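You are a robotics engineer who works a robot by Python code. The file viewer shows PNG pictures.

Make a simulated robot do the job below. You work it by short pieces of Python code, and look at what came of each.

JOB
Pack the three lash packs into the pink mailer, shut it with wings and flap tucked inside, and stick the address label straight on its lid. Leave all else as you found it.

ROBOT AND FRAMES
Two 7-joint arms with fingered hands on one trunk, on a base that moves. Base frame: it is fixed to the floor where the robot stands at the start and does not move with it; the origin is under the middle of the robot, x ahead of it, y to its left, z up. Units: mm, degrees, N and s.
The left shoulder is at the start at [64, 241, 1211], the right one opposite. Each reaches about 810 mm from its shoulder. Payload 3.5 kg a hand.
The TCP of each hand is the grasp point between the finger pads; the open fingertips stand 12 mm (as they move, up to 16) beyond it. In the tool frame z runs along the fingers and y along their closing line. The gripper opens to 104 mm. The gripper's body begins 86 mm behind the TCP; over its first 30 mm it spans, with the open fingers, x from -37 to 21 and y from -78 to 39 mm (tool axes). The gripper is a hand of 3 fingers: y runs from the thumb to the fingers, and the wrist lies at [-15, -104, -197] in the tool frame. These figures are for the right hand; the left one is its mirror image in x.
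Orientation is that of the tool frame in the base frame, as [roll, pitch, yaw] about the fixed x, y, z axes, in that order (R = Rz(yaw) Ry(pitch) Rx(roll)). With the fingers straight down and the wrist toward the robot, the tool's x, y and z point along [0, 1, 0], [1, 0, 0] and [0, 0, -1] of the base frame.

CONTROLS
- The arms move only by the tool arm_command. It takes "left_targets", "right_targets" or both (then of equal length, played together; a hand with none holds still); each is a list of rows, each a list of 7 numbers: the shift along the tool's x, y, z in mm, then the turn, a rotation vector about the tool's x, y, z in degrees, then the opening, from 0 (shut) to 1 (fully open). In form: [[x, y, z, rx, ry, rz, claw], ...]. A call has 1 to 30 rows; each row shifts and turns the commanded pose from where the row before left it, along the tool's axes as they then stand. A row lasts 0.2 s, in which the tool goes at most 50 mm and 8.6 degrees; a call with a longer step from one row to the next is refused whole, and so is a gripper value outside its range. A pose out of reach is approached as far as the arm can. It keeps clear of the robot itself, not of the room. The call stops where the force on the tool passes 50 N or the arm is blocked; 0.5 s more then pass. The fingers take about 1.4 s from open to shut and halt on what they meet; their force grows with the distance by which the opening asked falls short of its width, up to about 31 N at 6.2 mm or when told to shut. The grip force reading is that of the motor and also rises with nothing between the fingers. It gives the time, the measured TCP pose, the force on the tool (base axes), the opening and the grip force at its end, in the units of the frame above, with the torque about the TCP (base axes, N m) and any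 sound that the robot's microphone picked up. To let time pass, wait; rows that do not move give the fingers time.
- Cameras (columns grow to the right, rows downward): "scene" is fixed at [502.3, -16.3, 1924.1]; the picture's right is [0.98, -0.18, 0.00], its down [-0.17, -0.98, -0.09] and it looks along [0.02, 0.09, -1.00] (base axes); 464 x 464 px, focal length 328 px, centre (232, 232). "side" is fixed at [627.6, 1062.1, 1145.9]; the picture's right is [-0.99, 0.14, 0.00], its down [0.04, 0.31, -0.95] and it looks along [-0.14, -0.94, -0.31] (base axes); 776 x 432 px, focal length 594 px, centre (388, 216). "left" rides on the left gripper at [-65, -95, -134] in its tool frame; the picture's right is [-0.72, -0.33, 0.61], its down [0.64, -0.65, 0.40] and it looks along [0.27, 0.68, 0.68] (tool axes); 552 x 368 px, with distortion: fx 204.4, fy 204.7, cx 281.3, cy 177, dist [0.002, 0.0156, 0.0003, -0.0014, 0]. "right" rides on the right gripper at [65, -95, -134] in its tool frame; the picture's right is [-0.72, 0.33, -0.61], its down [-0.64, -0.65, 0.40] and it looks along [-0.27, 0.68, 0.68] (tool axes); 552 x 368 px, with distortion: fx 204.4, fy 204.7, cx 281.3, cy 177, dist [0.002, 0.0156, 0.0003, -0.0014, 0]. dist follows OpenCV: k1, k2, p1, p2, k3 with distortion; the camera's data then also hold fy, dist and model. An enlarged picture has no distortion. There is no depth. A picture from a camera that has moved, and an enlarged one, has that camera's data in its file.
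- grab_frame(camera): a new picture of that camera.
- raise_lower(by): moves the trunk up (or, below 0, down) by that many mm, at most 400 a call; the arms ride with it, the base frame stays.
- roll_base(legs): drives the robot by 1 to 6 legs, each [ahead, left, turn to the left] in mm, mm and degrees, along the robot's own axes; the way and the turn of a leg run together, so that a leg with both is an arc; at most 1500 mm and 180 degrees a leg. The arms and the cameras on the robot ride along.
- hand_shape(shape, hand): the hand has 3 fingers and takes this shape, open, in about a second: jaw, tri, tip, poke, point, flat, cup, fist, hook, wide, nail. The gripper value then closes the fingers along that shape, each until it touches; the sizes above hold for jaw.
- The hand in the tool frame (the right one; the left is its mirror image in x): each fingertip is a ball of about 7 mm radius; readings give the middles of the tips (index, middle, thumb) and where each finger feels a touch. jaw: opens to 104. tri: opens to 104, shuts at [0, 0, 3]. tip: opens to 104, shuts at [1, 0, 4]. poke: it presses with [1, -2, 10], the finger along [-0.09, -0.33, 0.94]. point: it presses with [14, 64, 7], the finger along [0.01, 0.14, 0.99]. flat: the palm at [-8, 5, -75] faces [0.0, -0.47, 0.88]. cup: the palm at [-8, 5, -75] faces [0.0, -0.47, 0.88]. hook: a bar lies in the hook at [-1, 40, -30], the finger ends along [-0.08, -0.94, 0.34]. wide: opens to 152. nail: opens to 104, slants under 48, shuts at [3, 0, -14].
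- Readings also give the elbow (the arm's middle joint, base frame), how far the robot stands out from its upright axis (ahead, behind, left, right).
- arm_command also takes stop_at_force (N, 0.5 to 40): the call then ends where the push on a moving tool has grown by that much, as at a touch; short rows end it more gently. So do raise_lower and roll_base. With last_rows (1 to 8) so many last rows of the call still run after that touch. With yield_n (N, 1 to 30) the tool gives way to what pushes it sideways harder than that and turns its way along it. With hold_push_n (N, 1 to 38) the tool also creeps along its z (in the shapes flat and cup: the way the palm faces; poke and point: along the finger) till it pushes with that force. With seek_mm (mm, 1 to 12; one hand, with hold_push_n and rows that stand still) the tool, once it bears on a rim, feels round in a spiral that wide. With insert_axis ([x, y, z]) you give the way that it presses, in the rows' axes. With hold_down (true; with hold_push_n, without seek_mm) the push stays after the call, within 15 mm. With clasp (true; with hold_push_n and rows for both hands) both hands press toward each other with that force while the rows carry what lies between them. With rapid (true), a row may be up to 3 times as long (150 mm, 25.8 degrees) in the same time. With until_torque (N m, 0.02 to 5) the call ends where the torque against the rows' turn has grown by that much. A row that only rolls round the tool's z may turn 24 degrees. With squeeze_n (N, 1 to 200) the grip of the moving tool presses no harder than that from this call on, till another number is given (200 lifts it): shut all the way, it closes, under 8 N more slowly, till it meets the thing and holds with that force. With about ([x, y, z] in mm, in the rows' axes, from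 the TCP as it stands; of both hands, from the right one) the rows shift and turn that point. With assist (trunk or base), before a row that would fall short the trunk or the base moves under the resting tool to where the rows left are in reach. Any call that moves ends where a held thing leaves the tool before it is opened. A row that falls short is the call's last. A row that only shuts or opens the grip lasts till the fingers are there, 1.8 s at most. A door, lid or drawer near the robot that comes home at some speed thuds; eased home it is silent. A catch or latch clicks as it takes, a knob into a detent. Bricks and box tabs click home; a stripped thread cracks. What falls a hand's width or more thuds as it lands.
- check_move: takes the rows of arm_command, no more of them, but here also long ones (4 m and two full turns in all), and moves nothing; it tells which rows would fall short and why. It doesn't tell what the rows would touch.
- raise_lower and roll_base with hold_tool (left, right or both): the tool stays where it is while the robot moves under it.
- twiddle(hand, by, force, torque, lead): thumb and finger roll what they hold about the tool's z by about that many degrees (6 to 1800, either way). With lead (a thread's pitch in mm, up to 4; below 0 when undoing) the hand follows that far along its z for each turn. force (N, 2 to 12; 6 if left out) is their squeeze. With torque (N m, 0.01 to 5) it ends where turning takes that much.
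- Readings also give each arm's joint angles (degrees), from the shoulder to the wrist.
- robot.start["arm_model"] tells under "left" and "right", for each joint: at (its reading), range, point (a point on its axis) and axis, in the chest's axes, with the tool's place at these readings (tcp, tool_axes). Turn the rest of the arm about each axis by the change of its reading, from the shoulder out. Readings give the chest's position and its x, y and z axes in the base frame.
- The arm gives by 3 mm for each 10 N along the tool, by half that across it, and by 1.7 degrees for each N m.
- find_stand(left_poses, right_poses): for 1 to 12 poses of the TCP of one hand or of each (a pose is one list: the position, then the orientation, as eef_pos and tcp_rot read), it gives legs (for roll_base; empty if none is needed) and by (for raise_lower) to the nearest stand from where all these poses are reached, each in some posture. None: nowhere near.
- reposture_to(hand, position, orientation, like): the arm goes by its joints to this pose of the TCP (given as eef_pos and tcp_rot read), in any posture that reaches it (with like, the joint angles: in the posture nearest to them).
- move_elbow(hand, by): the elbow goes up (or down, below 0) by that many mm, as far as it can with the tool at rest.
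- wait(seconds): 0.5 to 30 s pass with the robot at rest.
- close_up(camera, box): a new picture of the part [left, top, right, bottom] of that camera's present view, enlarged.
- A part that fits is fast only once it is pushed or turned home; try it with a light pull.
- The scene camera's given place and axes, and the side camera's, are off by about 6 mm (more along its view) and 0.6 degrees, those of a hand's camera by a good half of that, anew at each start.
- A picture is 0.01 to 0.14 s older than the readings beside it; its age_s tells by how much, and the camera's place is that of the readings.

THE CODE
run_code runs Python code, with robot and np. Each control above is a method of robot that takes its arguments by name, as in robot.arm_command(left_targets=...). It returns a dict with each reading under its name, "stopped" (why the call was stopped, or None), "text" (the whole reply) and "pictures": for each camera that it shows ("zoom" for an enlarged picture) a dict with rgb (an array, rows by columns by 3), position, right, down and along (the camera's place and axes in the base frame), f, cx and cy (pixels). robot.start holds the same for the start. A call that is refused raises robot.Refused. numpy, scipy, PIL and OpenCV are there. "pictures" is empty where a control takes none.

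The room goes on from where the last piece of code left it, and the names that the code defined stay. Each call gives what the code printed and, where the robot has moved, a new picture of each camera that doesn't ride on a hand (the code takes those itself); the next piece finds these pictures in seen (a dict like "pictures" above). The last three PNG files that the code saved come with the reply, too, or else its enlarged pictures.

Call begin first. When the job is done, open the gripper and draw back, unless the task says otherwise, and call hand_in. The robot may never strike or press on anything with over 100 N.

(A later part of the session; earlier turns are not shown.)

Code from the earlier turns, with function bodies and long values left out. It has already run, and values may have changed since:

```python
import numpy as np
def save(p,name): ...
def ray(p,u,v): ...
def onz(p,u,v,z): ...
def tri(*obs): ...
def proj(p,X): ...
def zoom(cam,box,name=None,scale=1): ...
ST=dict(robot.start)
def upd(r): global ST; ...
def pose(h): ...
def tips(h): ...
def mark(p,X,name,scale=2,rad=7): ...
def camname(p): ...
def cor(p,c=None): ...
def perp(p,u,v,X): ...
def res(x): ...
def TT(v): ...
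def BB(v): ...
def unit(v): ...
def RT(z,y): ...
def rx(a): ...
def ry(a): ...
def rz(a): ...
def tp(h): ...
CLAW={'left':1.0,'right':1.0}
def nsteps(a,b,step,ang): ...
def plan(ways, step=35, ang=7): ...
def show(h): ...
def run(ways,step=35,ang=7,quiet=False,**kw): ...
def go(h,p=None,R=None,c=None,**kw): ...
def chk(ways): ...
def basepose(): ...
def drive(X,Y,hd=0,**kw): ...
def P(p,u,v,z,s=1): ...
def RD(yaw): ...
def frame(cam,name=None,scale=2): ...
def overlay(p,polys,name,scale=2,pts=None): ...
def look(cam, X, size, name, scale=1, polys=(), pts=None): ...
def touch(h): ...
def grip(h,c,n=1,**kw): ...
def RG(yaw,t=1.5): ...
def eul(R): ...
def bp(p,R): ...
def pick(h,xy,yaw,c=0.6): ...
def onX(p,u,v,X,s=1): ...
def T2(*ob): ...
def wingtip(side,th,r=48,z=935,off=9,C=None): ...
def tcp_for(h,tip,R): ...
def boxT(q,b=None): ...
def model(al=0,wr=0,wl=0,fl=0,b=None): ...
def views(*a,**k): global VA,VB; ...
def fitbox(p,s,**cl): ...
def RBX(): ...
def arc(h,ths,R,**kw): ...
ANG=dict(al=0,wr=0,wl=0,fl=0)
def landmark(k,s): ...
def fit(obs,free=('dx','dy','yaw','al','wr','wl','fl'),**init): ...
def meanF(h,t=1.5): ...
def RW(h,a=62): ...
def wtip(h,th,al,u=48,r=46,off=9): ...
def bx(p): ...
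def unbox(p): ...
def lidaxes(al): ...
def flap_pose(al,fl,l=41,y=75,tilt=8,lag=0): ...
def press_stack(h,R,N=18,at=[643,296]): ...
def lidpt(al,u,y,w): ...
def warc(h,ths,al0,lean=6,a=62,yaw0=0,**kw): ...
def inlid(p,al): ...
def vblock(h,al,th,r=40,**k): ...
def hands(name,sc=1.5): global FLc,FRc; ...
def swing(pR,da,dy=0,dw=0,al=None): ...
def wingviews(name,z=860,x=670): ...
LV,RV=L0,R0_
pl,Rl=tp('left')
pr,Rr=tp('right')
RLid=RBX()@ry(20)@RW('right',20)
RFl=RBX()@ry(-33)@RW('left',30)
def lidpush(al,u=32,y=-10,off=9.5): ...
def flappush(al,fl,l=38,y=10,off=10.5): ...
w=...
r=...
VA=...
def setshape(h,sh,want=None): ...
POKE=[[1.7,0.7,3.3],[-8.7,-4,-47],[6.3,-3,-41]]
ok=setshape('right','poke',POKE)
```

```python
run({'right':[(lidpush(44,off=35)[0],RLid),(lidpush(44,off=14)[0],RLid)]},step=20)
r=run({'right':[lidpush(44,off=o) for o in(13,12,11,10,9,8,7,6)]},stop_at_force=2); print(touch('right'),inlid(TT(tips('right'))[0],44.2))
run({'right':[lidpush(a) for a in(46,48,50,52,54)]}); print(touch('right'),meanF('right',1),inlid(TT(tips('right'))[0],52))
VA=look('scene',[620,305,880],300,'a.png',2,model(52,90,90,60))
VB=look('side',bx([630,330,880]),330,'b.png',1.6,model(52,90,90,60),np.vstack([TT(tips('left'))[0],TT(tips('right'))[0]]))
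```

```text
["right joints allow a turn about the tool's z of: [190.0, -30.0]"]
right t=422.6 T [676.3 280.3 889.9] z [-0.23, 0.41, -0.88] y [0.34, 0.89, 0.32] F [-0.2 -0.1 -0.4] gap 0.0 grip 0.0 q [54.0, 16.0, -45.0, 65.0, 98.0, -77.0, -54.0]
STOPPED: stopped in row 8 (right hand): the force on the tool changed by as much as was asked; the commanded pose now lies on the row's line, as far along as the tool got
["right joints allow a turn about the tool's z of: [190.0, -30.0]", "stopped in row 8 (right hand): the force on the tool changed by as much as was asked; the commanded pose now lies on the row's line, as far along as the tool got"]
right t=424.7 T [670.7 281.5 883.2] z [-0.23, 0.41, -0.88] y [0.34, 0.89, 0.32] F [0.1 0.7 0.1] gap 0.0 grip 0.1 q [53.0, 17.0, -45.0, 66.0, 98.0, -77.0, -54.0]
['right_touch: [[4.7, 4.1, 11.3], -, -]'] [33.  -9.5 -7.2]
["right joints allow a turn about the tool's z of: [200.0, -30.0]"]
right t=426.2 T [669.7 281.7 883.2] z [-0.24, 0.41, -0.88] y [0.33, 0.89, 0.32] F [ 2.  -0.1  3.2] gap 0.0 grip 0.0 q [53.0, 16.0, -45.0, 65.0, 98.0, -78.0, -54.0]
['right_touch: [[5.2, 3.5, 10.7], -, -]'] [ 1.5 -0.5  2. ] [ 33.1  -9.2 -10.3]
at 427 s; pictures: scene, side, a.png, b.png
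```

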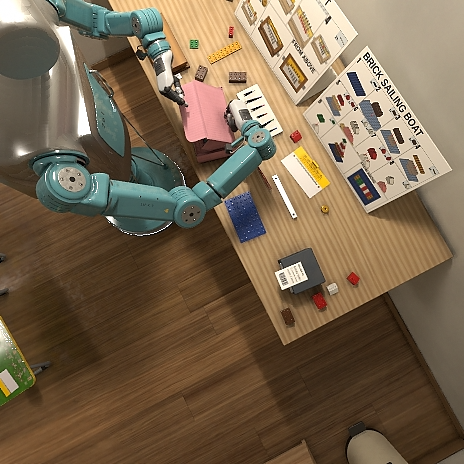

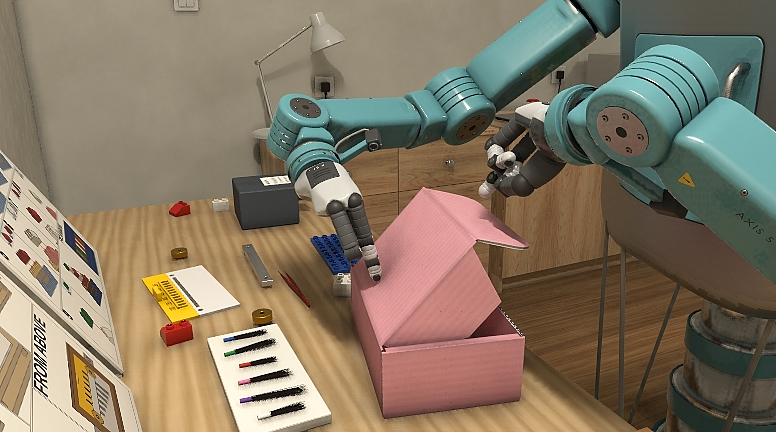

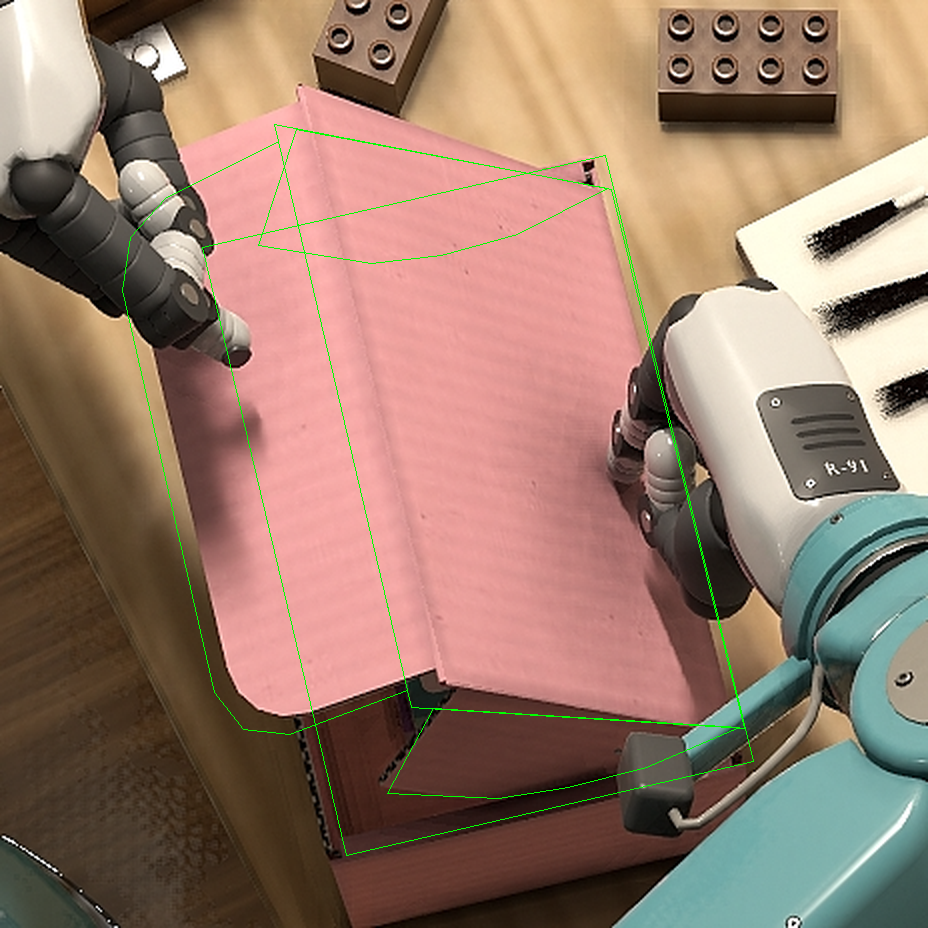

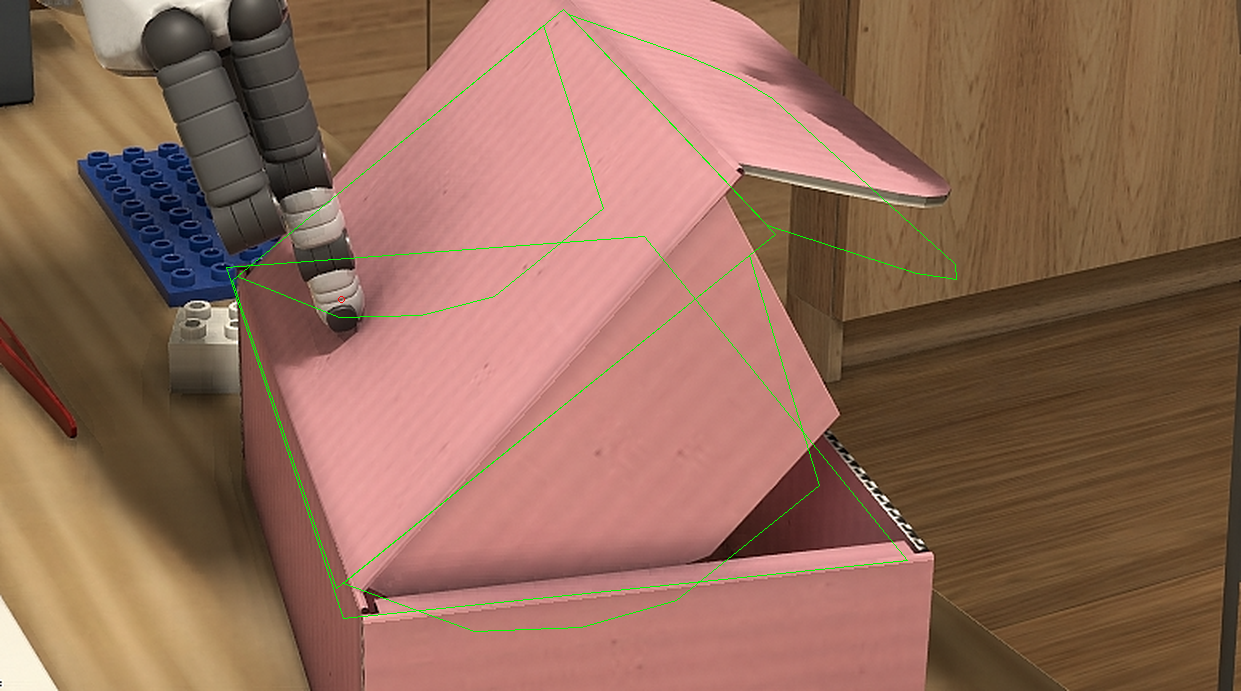

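```python
fit([(VA,2,dict(FR=(331,860),BL=(593,158),LCr=(440,682),WRt=(379,779),LCl=(299,88))),(VB,1.6,dict(BL=(363,618),FL=(933,555),LCl=(741,171)))],al=43,free=('dx','dy','yaw','al','wr'))
print('flap tip',inlid(T2((VA,262,712,2),(VA,262,712,2))[0],43) if False else '', 'right tip',inlid(TT(tips('right'))[0],ANG['al']))
RLid=RBX()@ry(20)@RW('right',20); RFl=RBX()@ry(-33)@RW('left',30)
a=ANG['al']
go('left',flappush(a,60,off=16)[0],RFl,step=8)
r=run({'left':[flappush(a,60,off=o) for o in(14,12,11,10,9,8)]},quiet=True); print(touch('left'))
pr,_=tp('right')
steps=[(a+(53-a)*f,60+12*f) for f in np.linspace(0,1,7)[1:]]
run({'left':[flappush(*s) for s in steps],'right':[(pr+[0,0,-7*f],) for f in np.linspace(0,1,7)[1:]]}); print(touch('left'),touch('right'),meanF('right',1),TT(ST['left_wrist_force']))
VA=look('scene',[620,305,880],300,'a.png',2,model(53,90,90,72))
VB=look('side',bx([630,330,880]),330,'b.png',1.6,model(53,90,90,72),np.vstack([TT(tips('left'))[0],TT(tips('right'))[0]]))
```

```text
{'dx': -32.6, 'dy': 10.4, 'yaw': -13.5, 'al': 42.8, 'wr': 88.7, 'wl': 91.8, 'fl': 60.3} res [0.5 0.9 1.3 0.5 1.3 0.7 1.  0.8]
flap tip  right tip [31.2 -9.2 -8.2]
["left joints allow a turn about the tool's z of: [170.0, -60.0]"]
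left t=428.4 T [558.1 332.1 962.6] z [0.34, -0.6, -0.73] y [-0.47, -0.78, 0.42] F [-1.2  0.4 -0.3] gap 0.2 grip 0.0 q [14.0, 26.0, -27.0, 133.0, 67.0, -60.0, -66.0]
["left joints allow a turn about the tool's z of: [170.0, -60.0]"]
['left_touch: [[-4.5, -3.2, 8.3], -, -]']
["left joints allow a turn about the tool's z of: [160.0, -60.0]", "right joints allow a turn about the tool's z of: [190.0, -30.0]"]
left t=431.8 T [547.  338.5 924.3] z [0.34, -0.6, -0.72] y [-0.47, -0.78, 0.42] F [-0.1  0.8  1.3] gap 0.2 grip 0.2 q [8.0, 28.0, -29.0, 131.0, 68.0, -55.0, -74.0]
right t=431.8 T [669.  281.  875.4] z [-0.24, 0.41, -0.88] y [0.33, 0.89, 0.32] F [ 0.1 -0.9  0.9] gap 0.0 grip 0.2 q [53.0, 16.0, -45.0, 64.0, 98.0, -77.0, -55.0]
['left_touch: [[-1.8, -1.2, 9.2], -, -]'] ['right_touch: [[5.1, 1.9, 9.6], -, -]'] [0.4 0.5 0.7] [-0.6 -1.2  1.5]
at 433 s; pictures: scene, side, a.png, b.png
```

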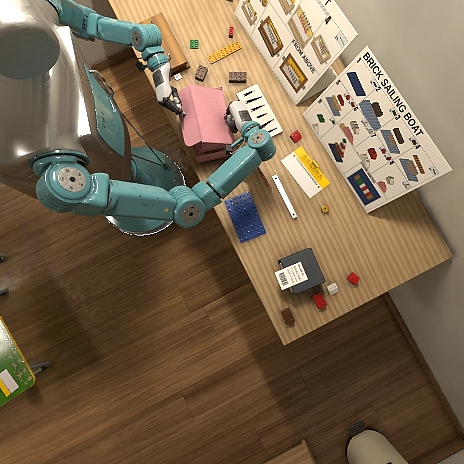

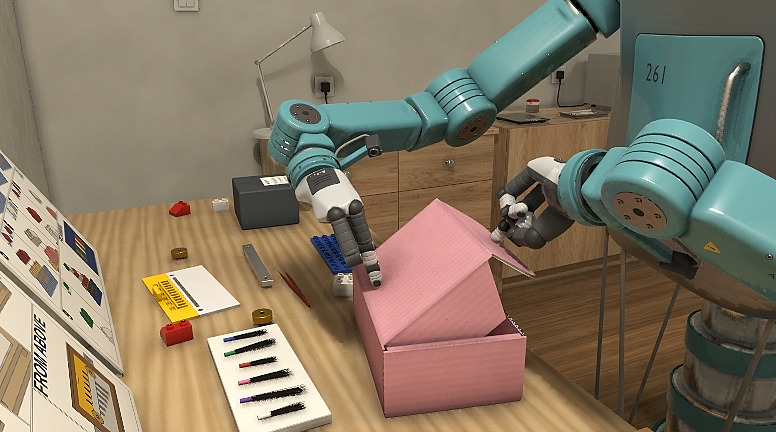

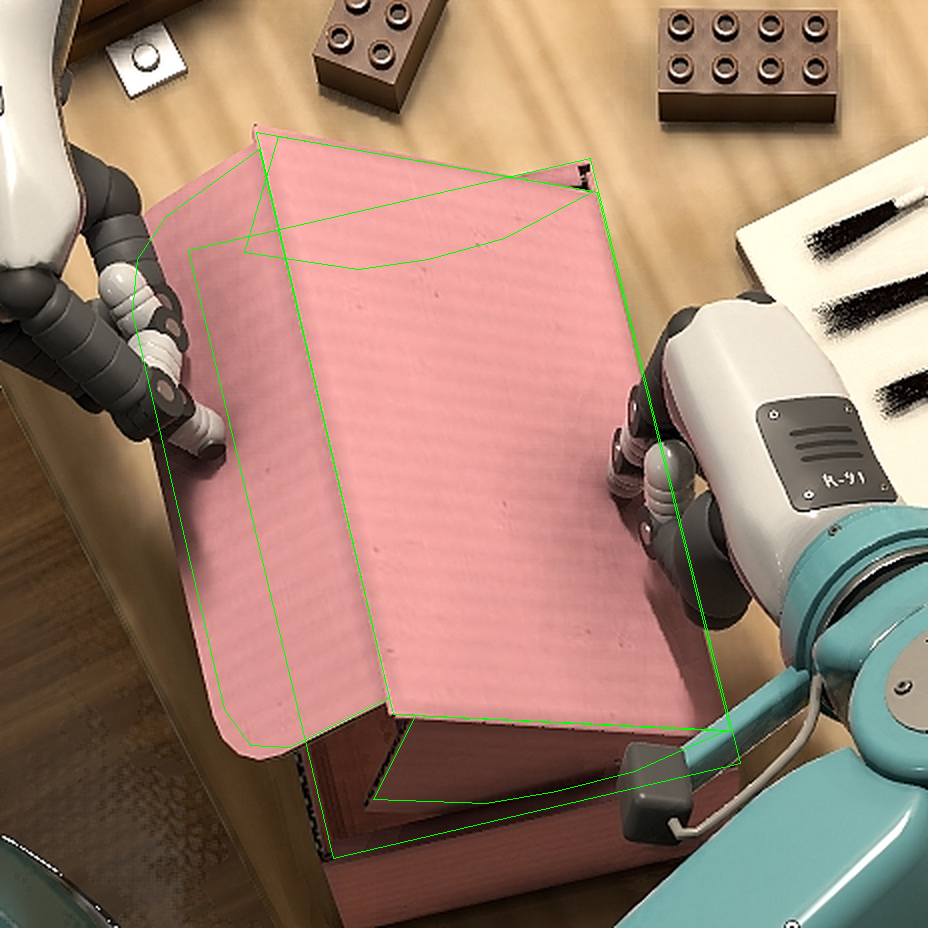

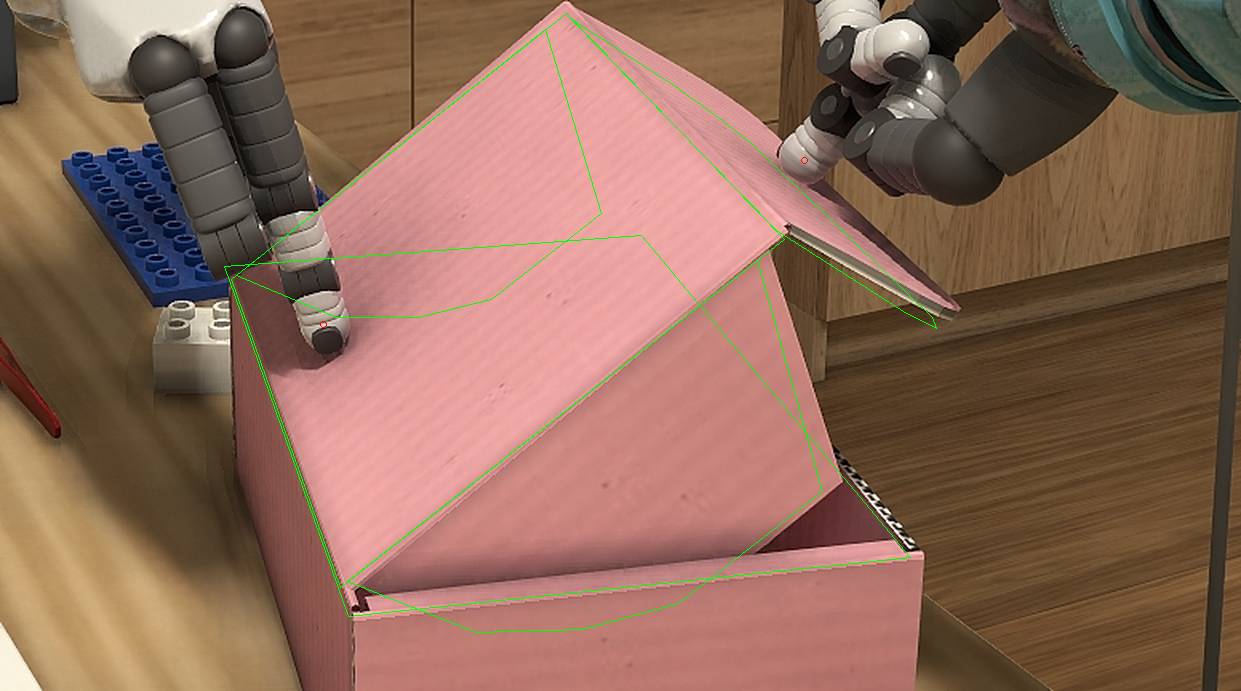

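```python
fit([(VA,2,dict(FR=(325,862),BL=(591,159),LCr=(391,714),LCl=(255,126))),(VB,1.6,dict(BL=(355,617),FL=(924,553),LCl=(788,227)))],al=52,free=('dx','dy','yaw','al'))
pr,_=tp('right'); fr=np.linspace(0,1,7)[1:]
run({'left':[flappush(52.5+0.5*f,72+20*f) for f in fr],'right':[(pr+[0,0,-2.5*min(1,2*f)],) for f in fr]}); print(touch('left'),touch('right'),meanF('right',1),TT(ST['left_wrist_force']))
VA=look('scene',[620,305,880],300,'a.png',2,model(53,90,90,92))
VB=look('side',bx([630,330,880]),330,'b.png',1.6,model(53,90,90,92),np.vstack([TT(tips('left'))[0],TT(tips('right'))[0]]))
```

```text
{'dx': -34.7, 'dy': 10.8, 'yaw': -13.7, 'al': 51.8, 'wr': 88.7, 'wl': 91.8, 'fl': 60.3} res [0.5 1.8 1.4 1.6 0.6 1.3 1.2]
["left joints allow a turn about the tool's z of: [160.0, -60.0]", "right joints allow a turn about the tool's z of: [200.0, -30.0]"]
left t=434.4 T [549.2 334.7 912.1] z [0.34, -0.59, -0.73] y [-0.47, -0.78, 0.41] F [-3.   1.3  1.9] gap 0.2 grip 0.1 q [8.0, 28.0, -30.0, 128.0, 68.0, -54.0, -76.0]
right t=434.4 T [668.3 280.4 874.1] z [-0.24, 0.41, -0.88] y [0.33, 0.89, 0.32] F [ 1.5 -1.4  2.2] gap 0.0 grip 0.0 q [53.0, 16.0, -45.0, 64.0, 98.0, -77.0, -56.0]
['left_touch: [[2.4, -0.2, 8.9], -, -]'] ['right_touch: [[5.0, 3.4, 10.7], -, -]'] [ 0.7 -0.8  2.6] [-2.2  1.3  2.4]
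at 435 s; pictures: scene, side, a.png, b.png
```

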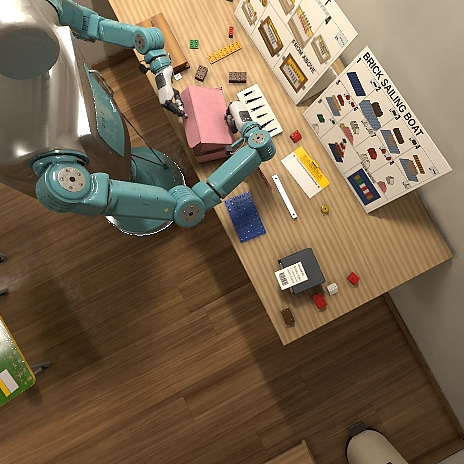

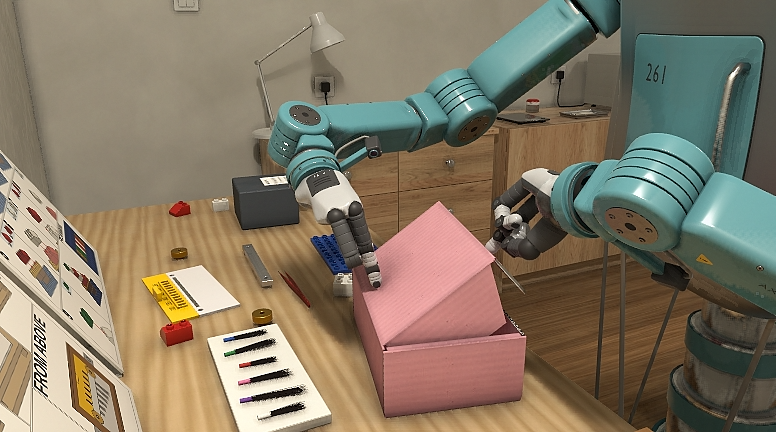

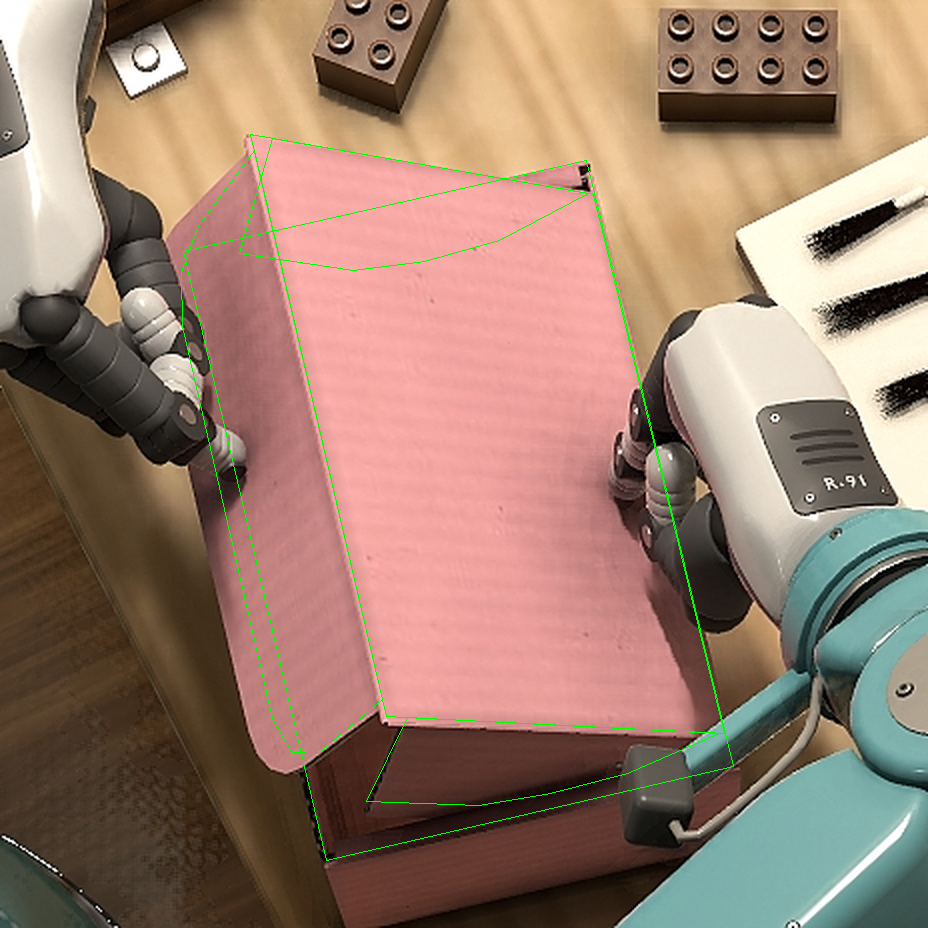

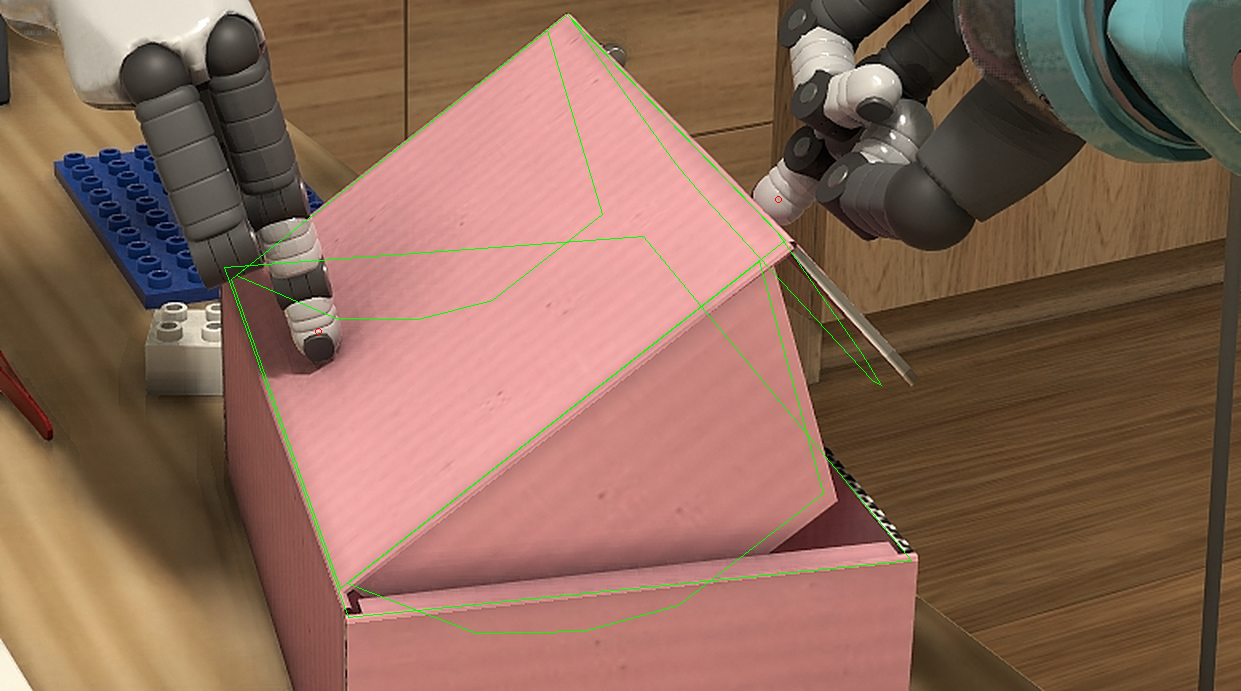

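```python
fit([(VA,2,dict(FR=(327,861),BL=(592,159),LCr=(383,722),LCl=(245,136))),(VB,1.6,dict(BL=(347,617),FL=(918,553),LCl=(793,243)))],al=53,free=('dx','dy','yaw','al'))
def onY(p,u,v,y,s=1):
    o,d=ray(cor(p),u/s,v/s); o=unbox(TT(o)); d=TT(d)@RBX(); return o+d*(296+y-o[1])/d[1]-[718,296,853]
for y in (70,76,82):
    q=onY(VB,913,384,y,1.6); c=lidpt(ANG['al'],134,0,0)-[718,296,853]; v=(q-c)[[0,2]]
    print(y,q,'len',np.linalg.norm(v),'fl',np.degrees(np.arctan2(-v[0],v[1]))-ANG['al'],'radius',np.hypot(q[0],q[2]))
print('scene tip edge',[unbox(P(VA,200,510,z,2))-[718,296,853] for z in (878,882,886)])
print('wall front inner top at left end',onY(VB,903,551,104,1.6),'outer',onY(VB,914,551,104,1.6))
print('finger',unbox(TT(tips('left'))[0])-[718,296,853])
look('left',bx([580,330,880]),220,'a.png',2);
```

```text
{'dx': -34.5, 'dy': 10.5, 'yaw': -13.7, 'al': 54.1, 'wr': 88.7, 'wl': 91.8, 'fl': 60.3} res [0.2 2.  1.4 2.  0.4 1.7 1.2]
70 [-154.3   70.    27. ] len 69.10595877022284 fl 84.37539052990982 radius 156.67426162769965
76 [-151.5   76.    30. ] len 64.98657457689649 fl 84.45144255763 radius 154.47729494727153
82 [-148.7   82.    33. ] len 60.86732038007961 fl 84.53778854272142 radius 152.36009821864016
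scene tip edge [array([-151.9,    7.6,   25. ]), array([-151.6,    5.7,   29. ]), array([-151.4,    3.8,   33. ])]
wall front inner top at left end [-139.1  104.    -0.9] outer [-142.   104.    -1.2]
finger [-139.1    8.6   55.7]
at 435 s; pictures: a.png
```

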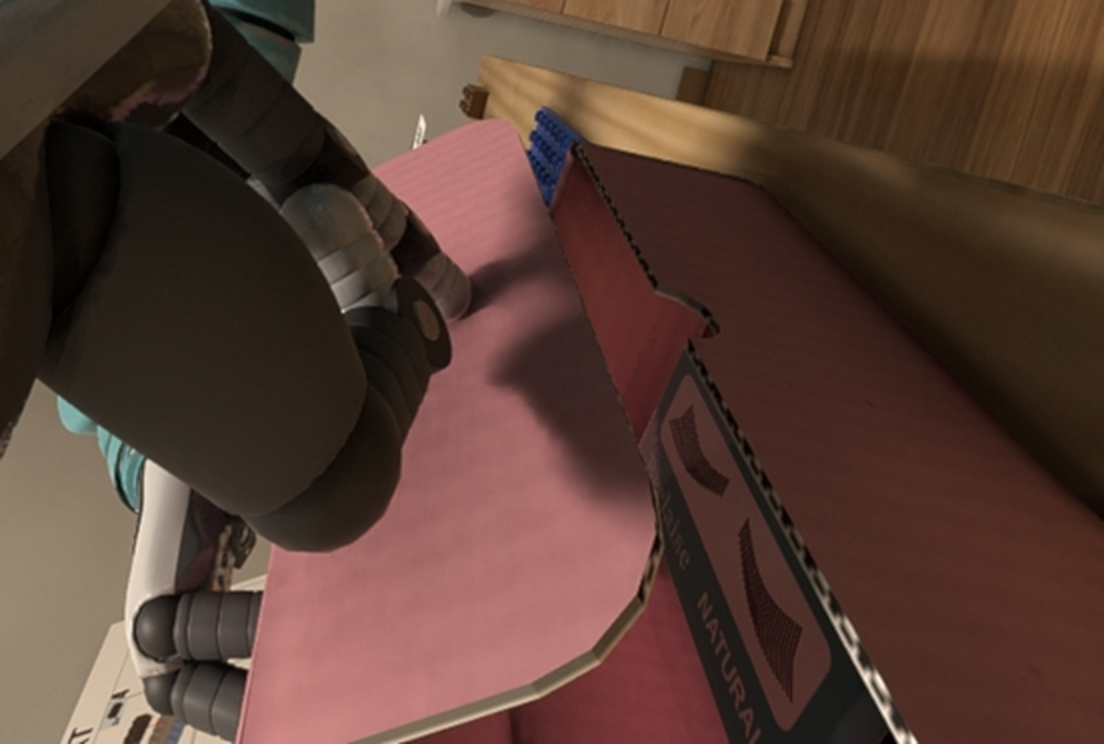

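```python
R0_=tp('right'); a=ANG['al']; fr=np.linspace(0,1,8)[1:]
run({'left':[flappush(a+(58-a)*f,84.5+22*f,l=37.4,off=7.6) for f in fr],'right':[(swing(R0_,(58-a)*f)[0]+[0,0,-1.5*min(1,2*f)],) for f in fr]}); print(touch('left'),touch('right'),TT(ST['right_wrist_force']),TT(ST['left_wrist_force']))
VA=look('scene',[620,305,880],300,'a.png',2,model(58,90,90,106.5))
VB=look('side',bx([600,380,880]),200,'b.png',1.6,model(58,90,90,106.5))
look('left',bx([580,330,870]),220,'c.png',2);
```

```text
["left joints allow a turn about the tool's z of: [170.0, -60.0]", "right joints allow a turn about the tool's z of: [190.0, -30.0]"]
left t=437.4 T [555.4 332.4 892.2] z [0.34, -0.6, -0.73] y [-0.46, -0.78, 0.42] F [-2.7  1.4  1.2] gap 0.2 grip 0.1 q [7.0, 27.0, -30.0, 124.0, 70.0, -52.0, -81.0]
right t=437.4 T [668.5 280.6 871.3] z [-0.24, 0.41, -0.88] y [0.33, 0.89, 0.32] F [ 1.4 -2.4  4. ] gap 0.0 grip 0.0 q [52.0, 16.0, -45.0, 64.0, 98.0, -77.0, -56.0]
['left_touch: [[3.3, 3.1, 8.0], -, -]'] ['right_touch: [[5.5, 5.7, 11.2], -, -]'] [ 1.4 -2.4  4. ] [-2.7  1.4  1.2]
at 437 s; pictures: scene, side, a.png, b.png, c.png
```

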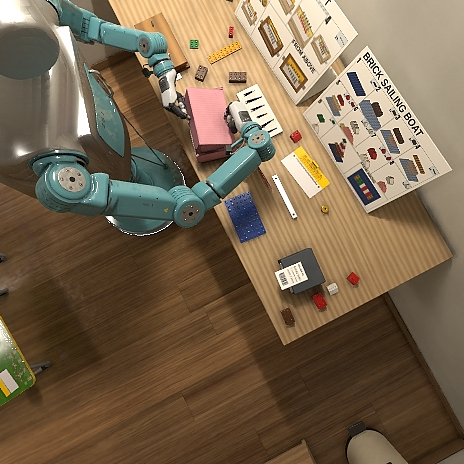

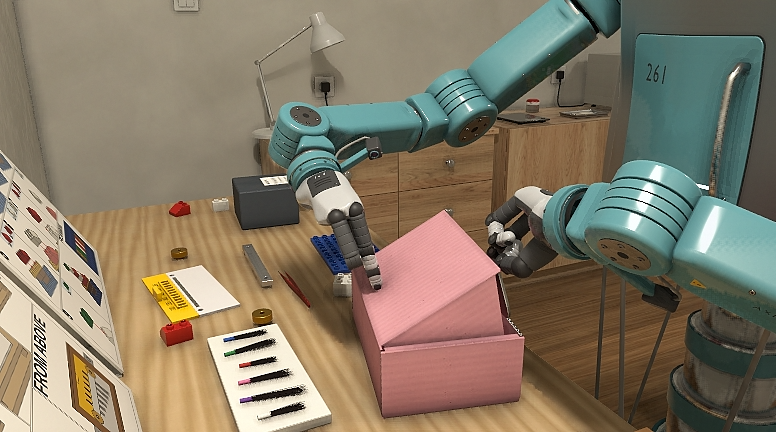

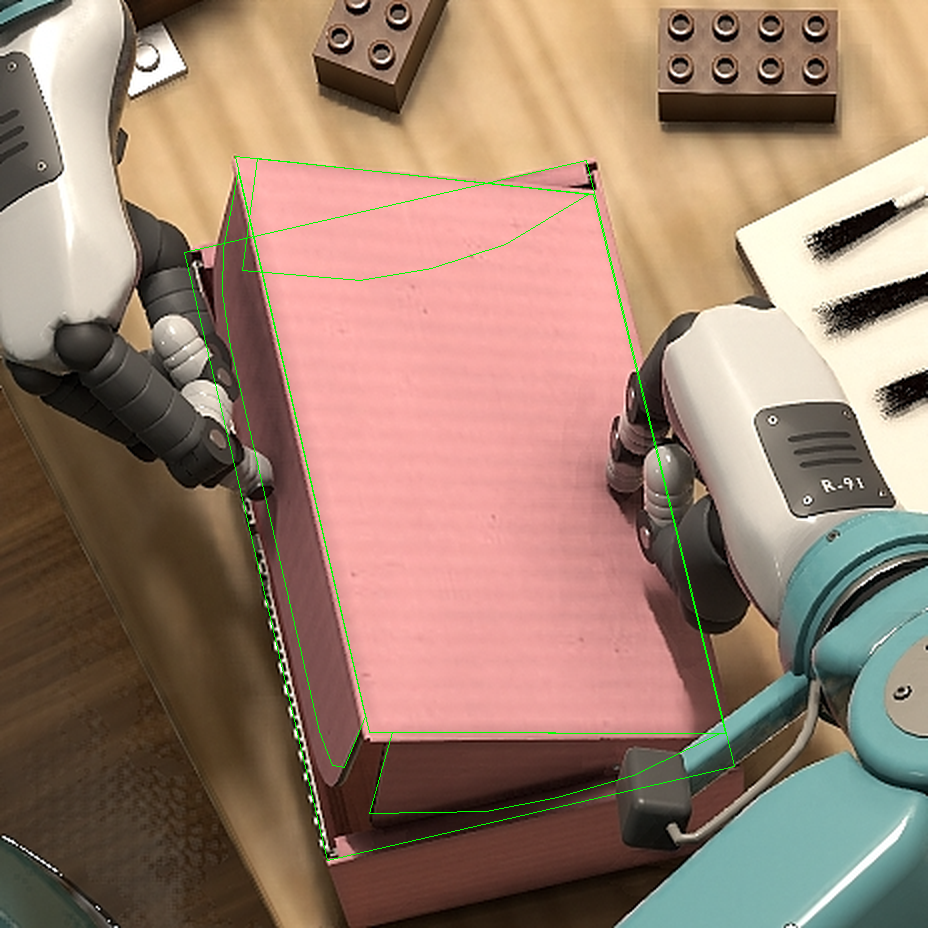

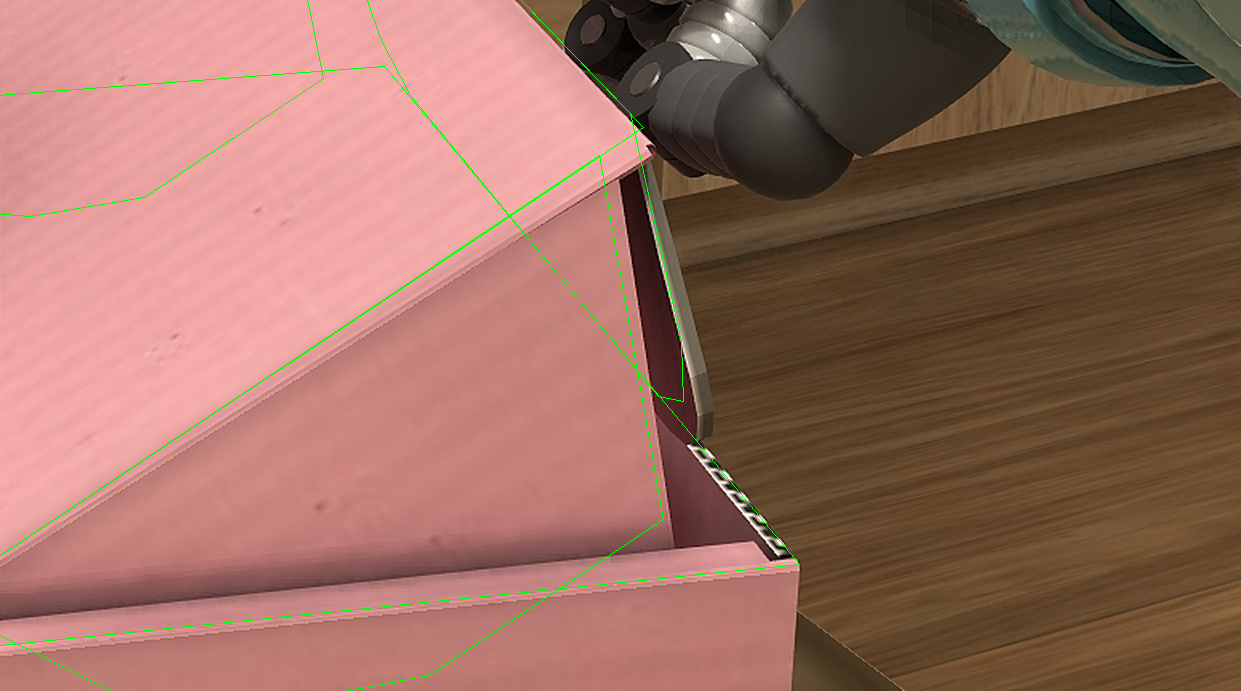

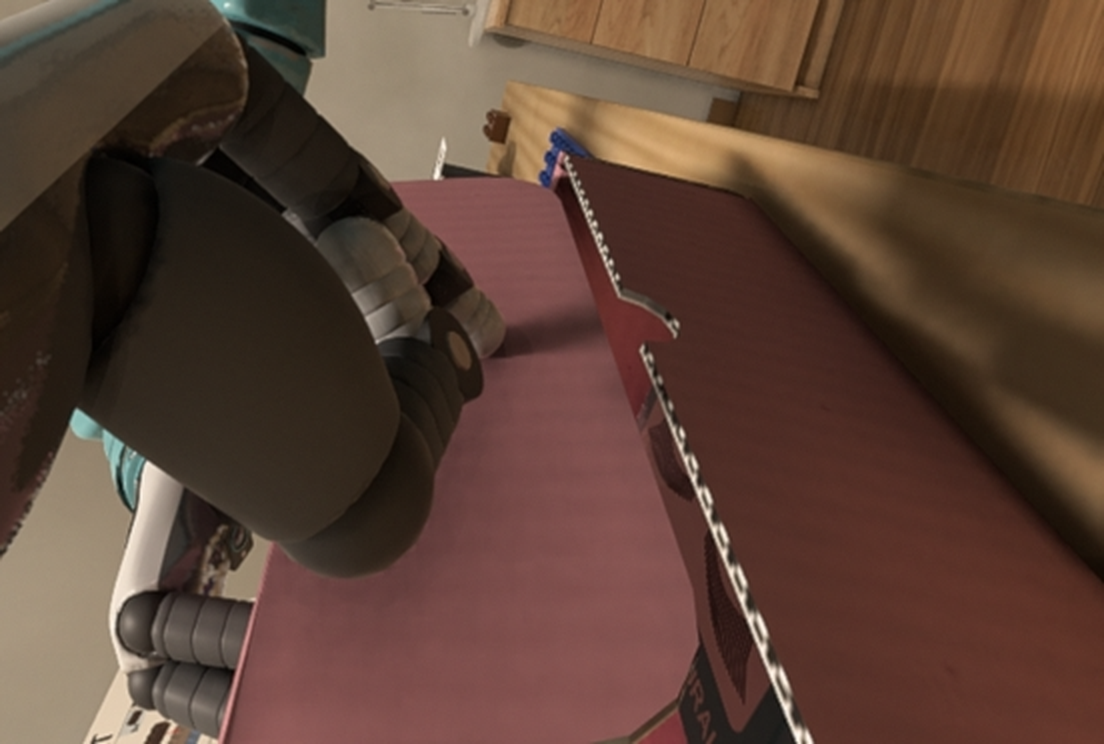

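```python
L0,R0_=tp('left'),tp('right'); fr=np.linspace(0,1,7)[1:]
run({'left':[(swing(L0,8*f)[0]+RBX()@[0.7*min(1,3*f),0,0],) for f in fr],'right':[(swing(R0_,8*f)[0]+[0,0,-0.7*f],) for f in fr]}); print(touch('left'),touch('right'),TT(ST['right_wrist_force']),TT(ST['left_wrist_force']))
VA=look('scene',[620,305,880],300,'a.png',2)
VB=look('side',bx([630,340,860]),300,'b.png',1.6)
look('left',bx([580,330,860]),220,'c.png',2);
```

```text
["left joints allow a turn about the tool's z of: [170.0, -60.0]", "right joints allow a turn about the tool's z of: [200.0, -30.0]"]
left t=439.1 T [554.1 333.5 876.3] z [0.34, -0.6, -0.73] y [-0.46, -0.78, 0.42] F [-3.4  1.9  1.4] gap 0.2 grip 0.2 q [6.0, 27.0, -30.0, 122.0, 71.0, -50.0, -85.0]
right t=439.1 T [666.5 283.8 870.9] z [-0.24, 0.42, -0.88] y [0.33, 0.88, 0.33] F [3.  1.1 3.2] gap 0.0 grip 0.1 q [52.0, 16.0, -44.0, 65.0, 98.0, -77.0, -56.0]
['left_touch: [[2.4, 3.9, 10.2], -, -]'] ['right_touch: [[5.5, 0.5, 8.9], -, -]'] [3.  1.1 3.2] [-3.4  1.9  1.4]
at 439 s; pictures: scene, side, a.png, b.png, c.png
```

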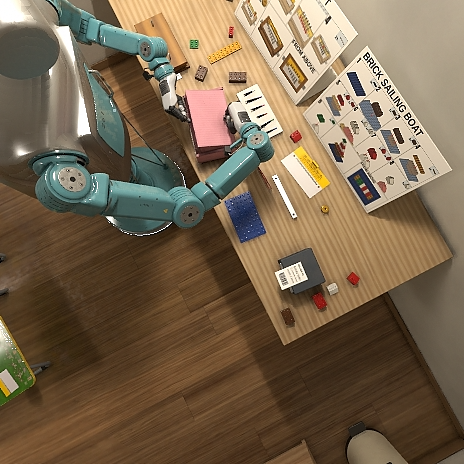

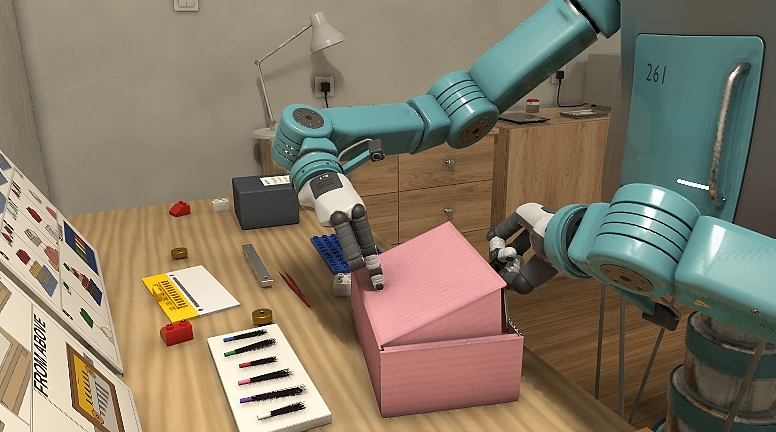

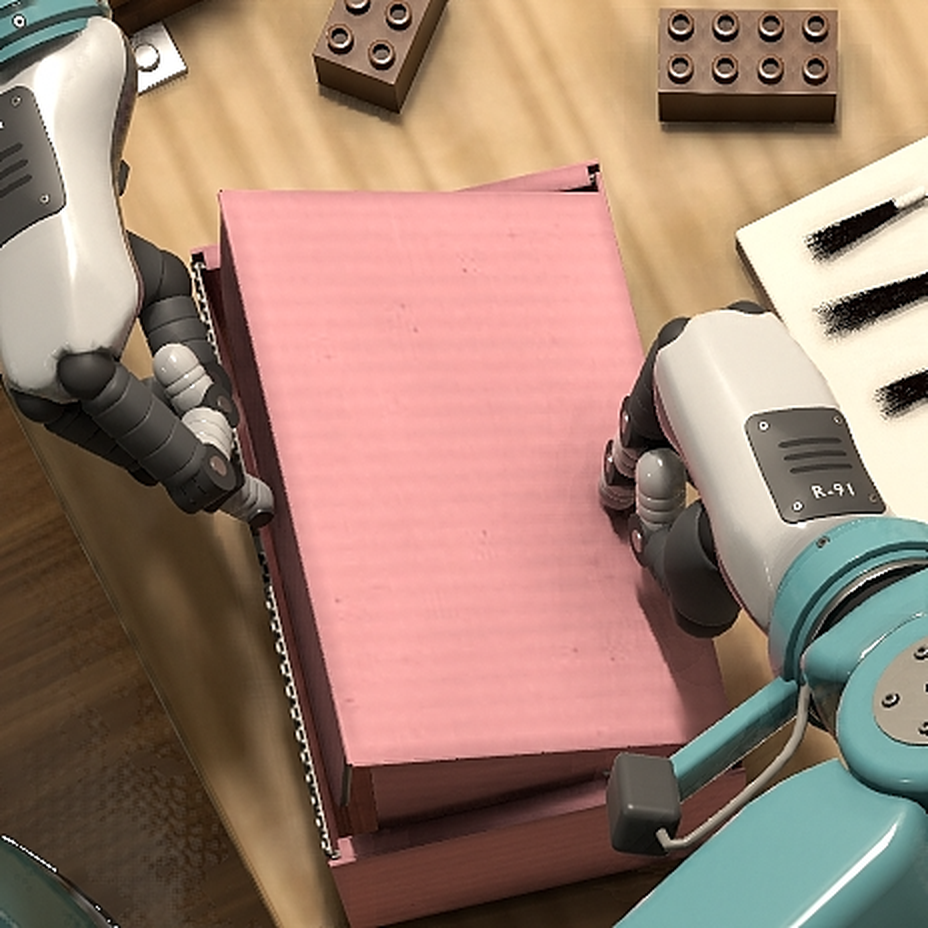

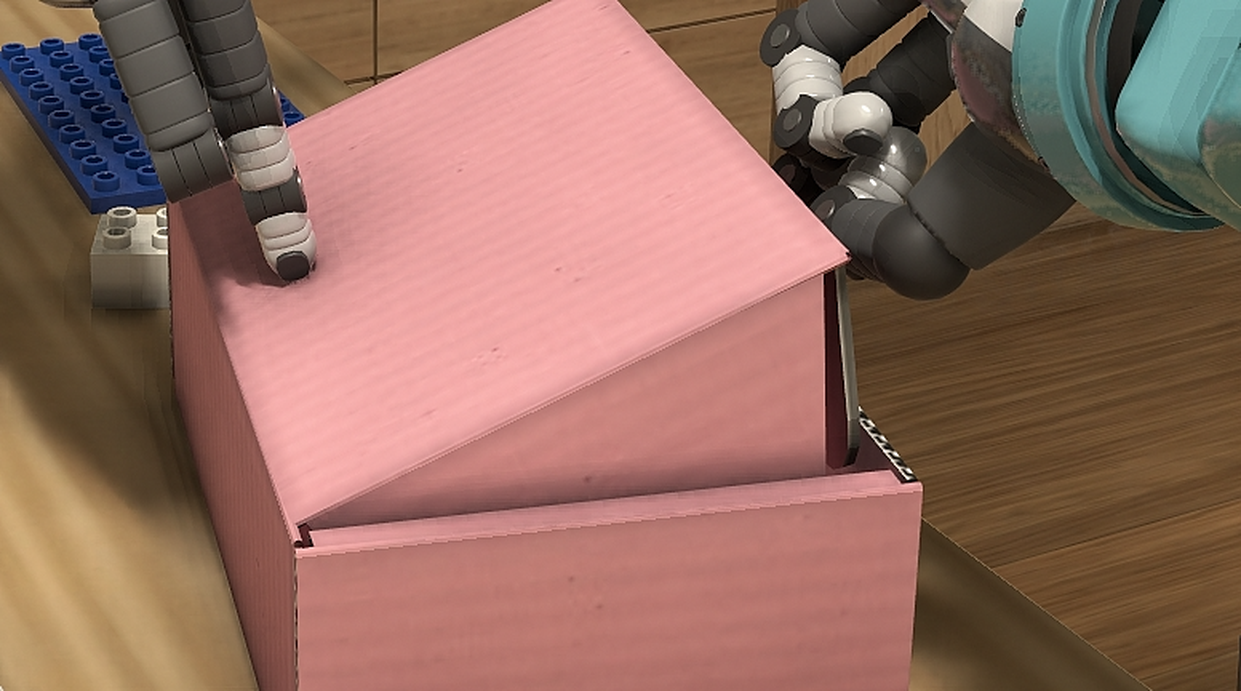

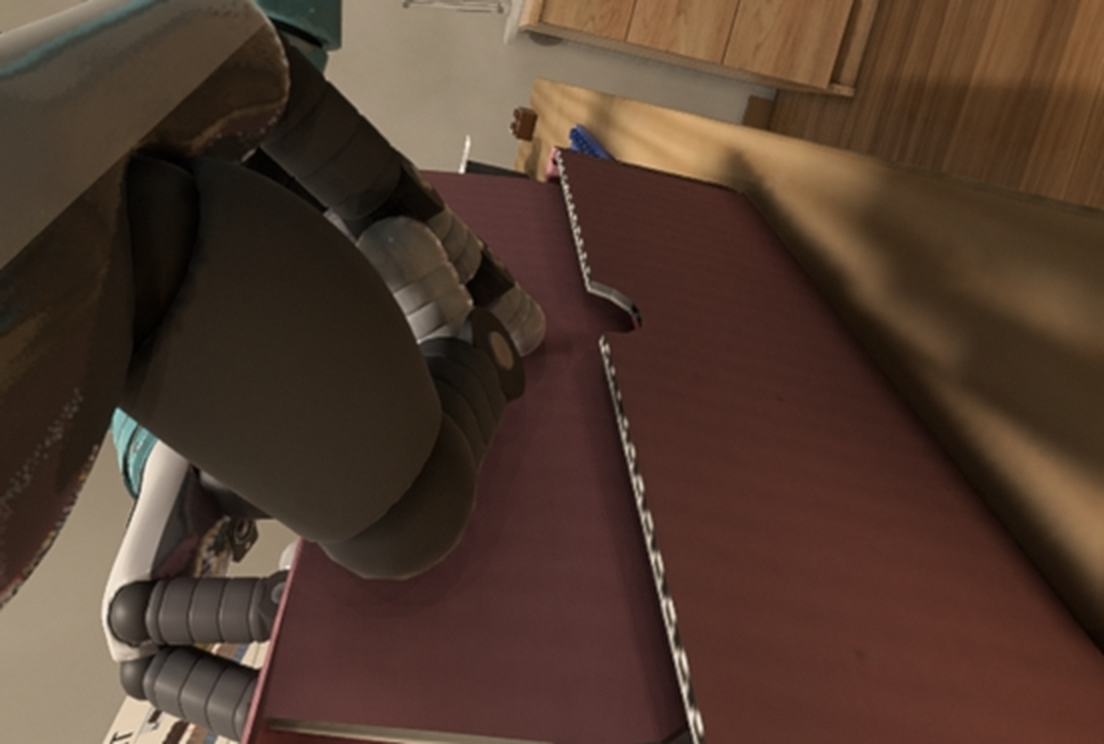

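```python
L0,R0_=tp('left'),tp('right')
run({'left':[(L0[0]+[0,0,-1.0*k],) for k in(1,2,3,4)],'right':[(R0_[0]+[0,0,-1.0*k],) for k in(1,2,3,4)]})
L0,R0_=tp('left'),tp('right')
run({'left':[(L0[0]+RBX()@[-3,0,0],),(L0[0]+RBX()@[-8,0,2],),(L0[0]+RBX()@[-16,0,10],)]}); print(touch('left'),touch('right'),meanF('right',1))
VA=look('scene',[620,305,880],300,'a.png',2)
VB=look('side',bx([630,340,860]),300,'b.png',1.6)
```

```text
["left joints allow a turn about the tool's z of: [170.0, -60.0]", "right joints allow a turn about the tool's z of: [200.0, -30.0]"]
left t=440.4 T [553.1 333.2 869.9] z [0.34, -0.6, -0.73] y [-0.46, -0.78, 0.42] F [-4.1  1.  -0.4] gap 0.2 grip 0.0 q [6.0, 27.0, -31.0, 121.0, 72.0, -50.0, -86.0]
right t=440.4 T [665.8 281.3 868.8] z [-0.24, 0.41, -0.88] y [0.33, 0.89, 0.33] F [ 0.  -1.7  8.9] gap 0.0 grip 0.1 q [52.0, 16.0, -44.0, 64.0, 98.0, -77.0, -56.0]
["left joints allow a turn about the tool's z of: [160.0, -60.0]"]
left t=441.5 T [538.9 337.2 879.9] z [0.35, -0.6, -0.72] y [-0.46, -0.78, 0.42] F [-0.9 -0.9  0.4] gap 0.2 grip 0.0 q [3.0, 28.0, -30.0, 125.0, 69.0, -50.0, -83.0]
[] ['right_touch: [[5.4, 2.8, 10.0], -, -]'] [ 0.8 -4.5 10.1]
at 442 s; pictures: scene, side, a.png, b.png
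```

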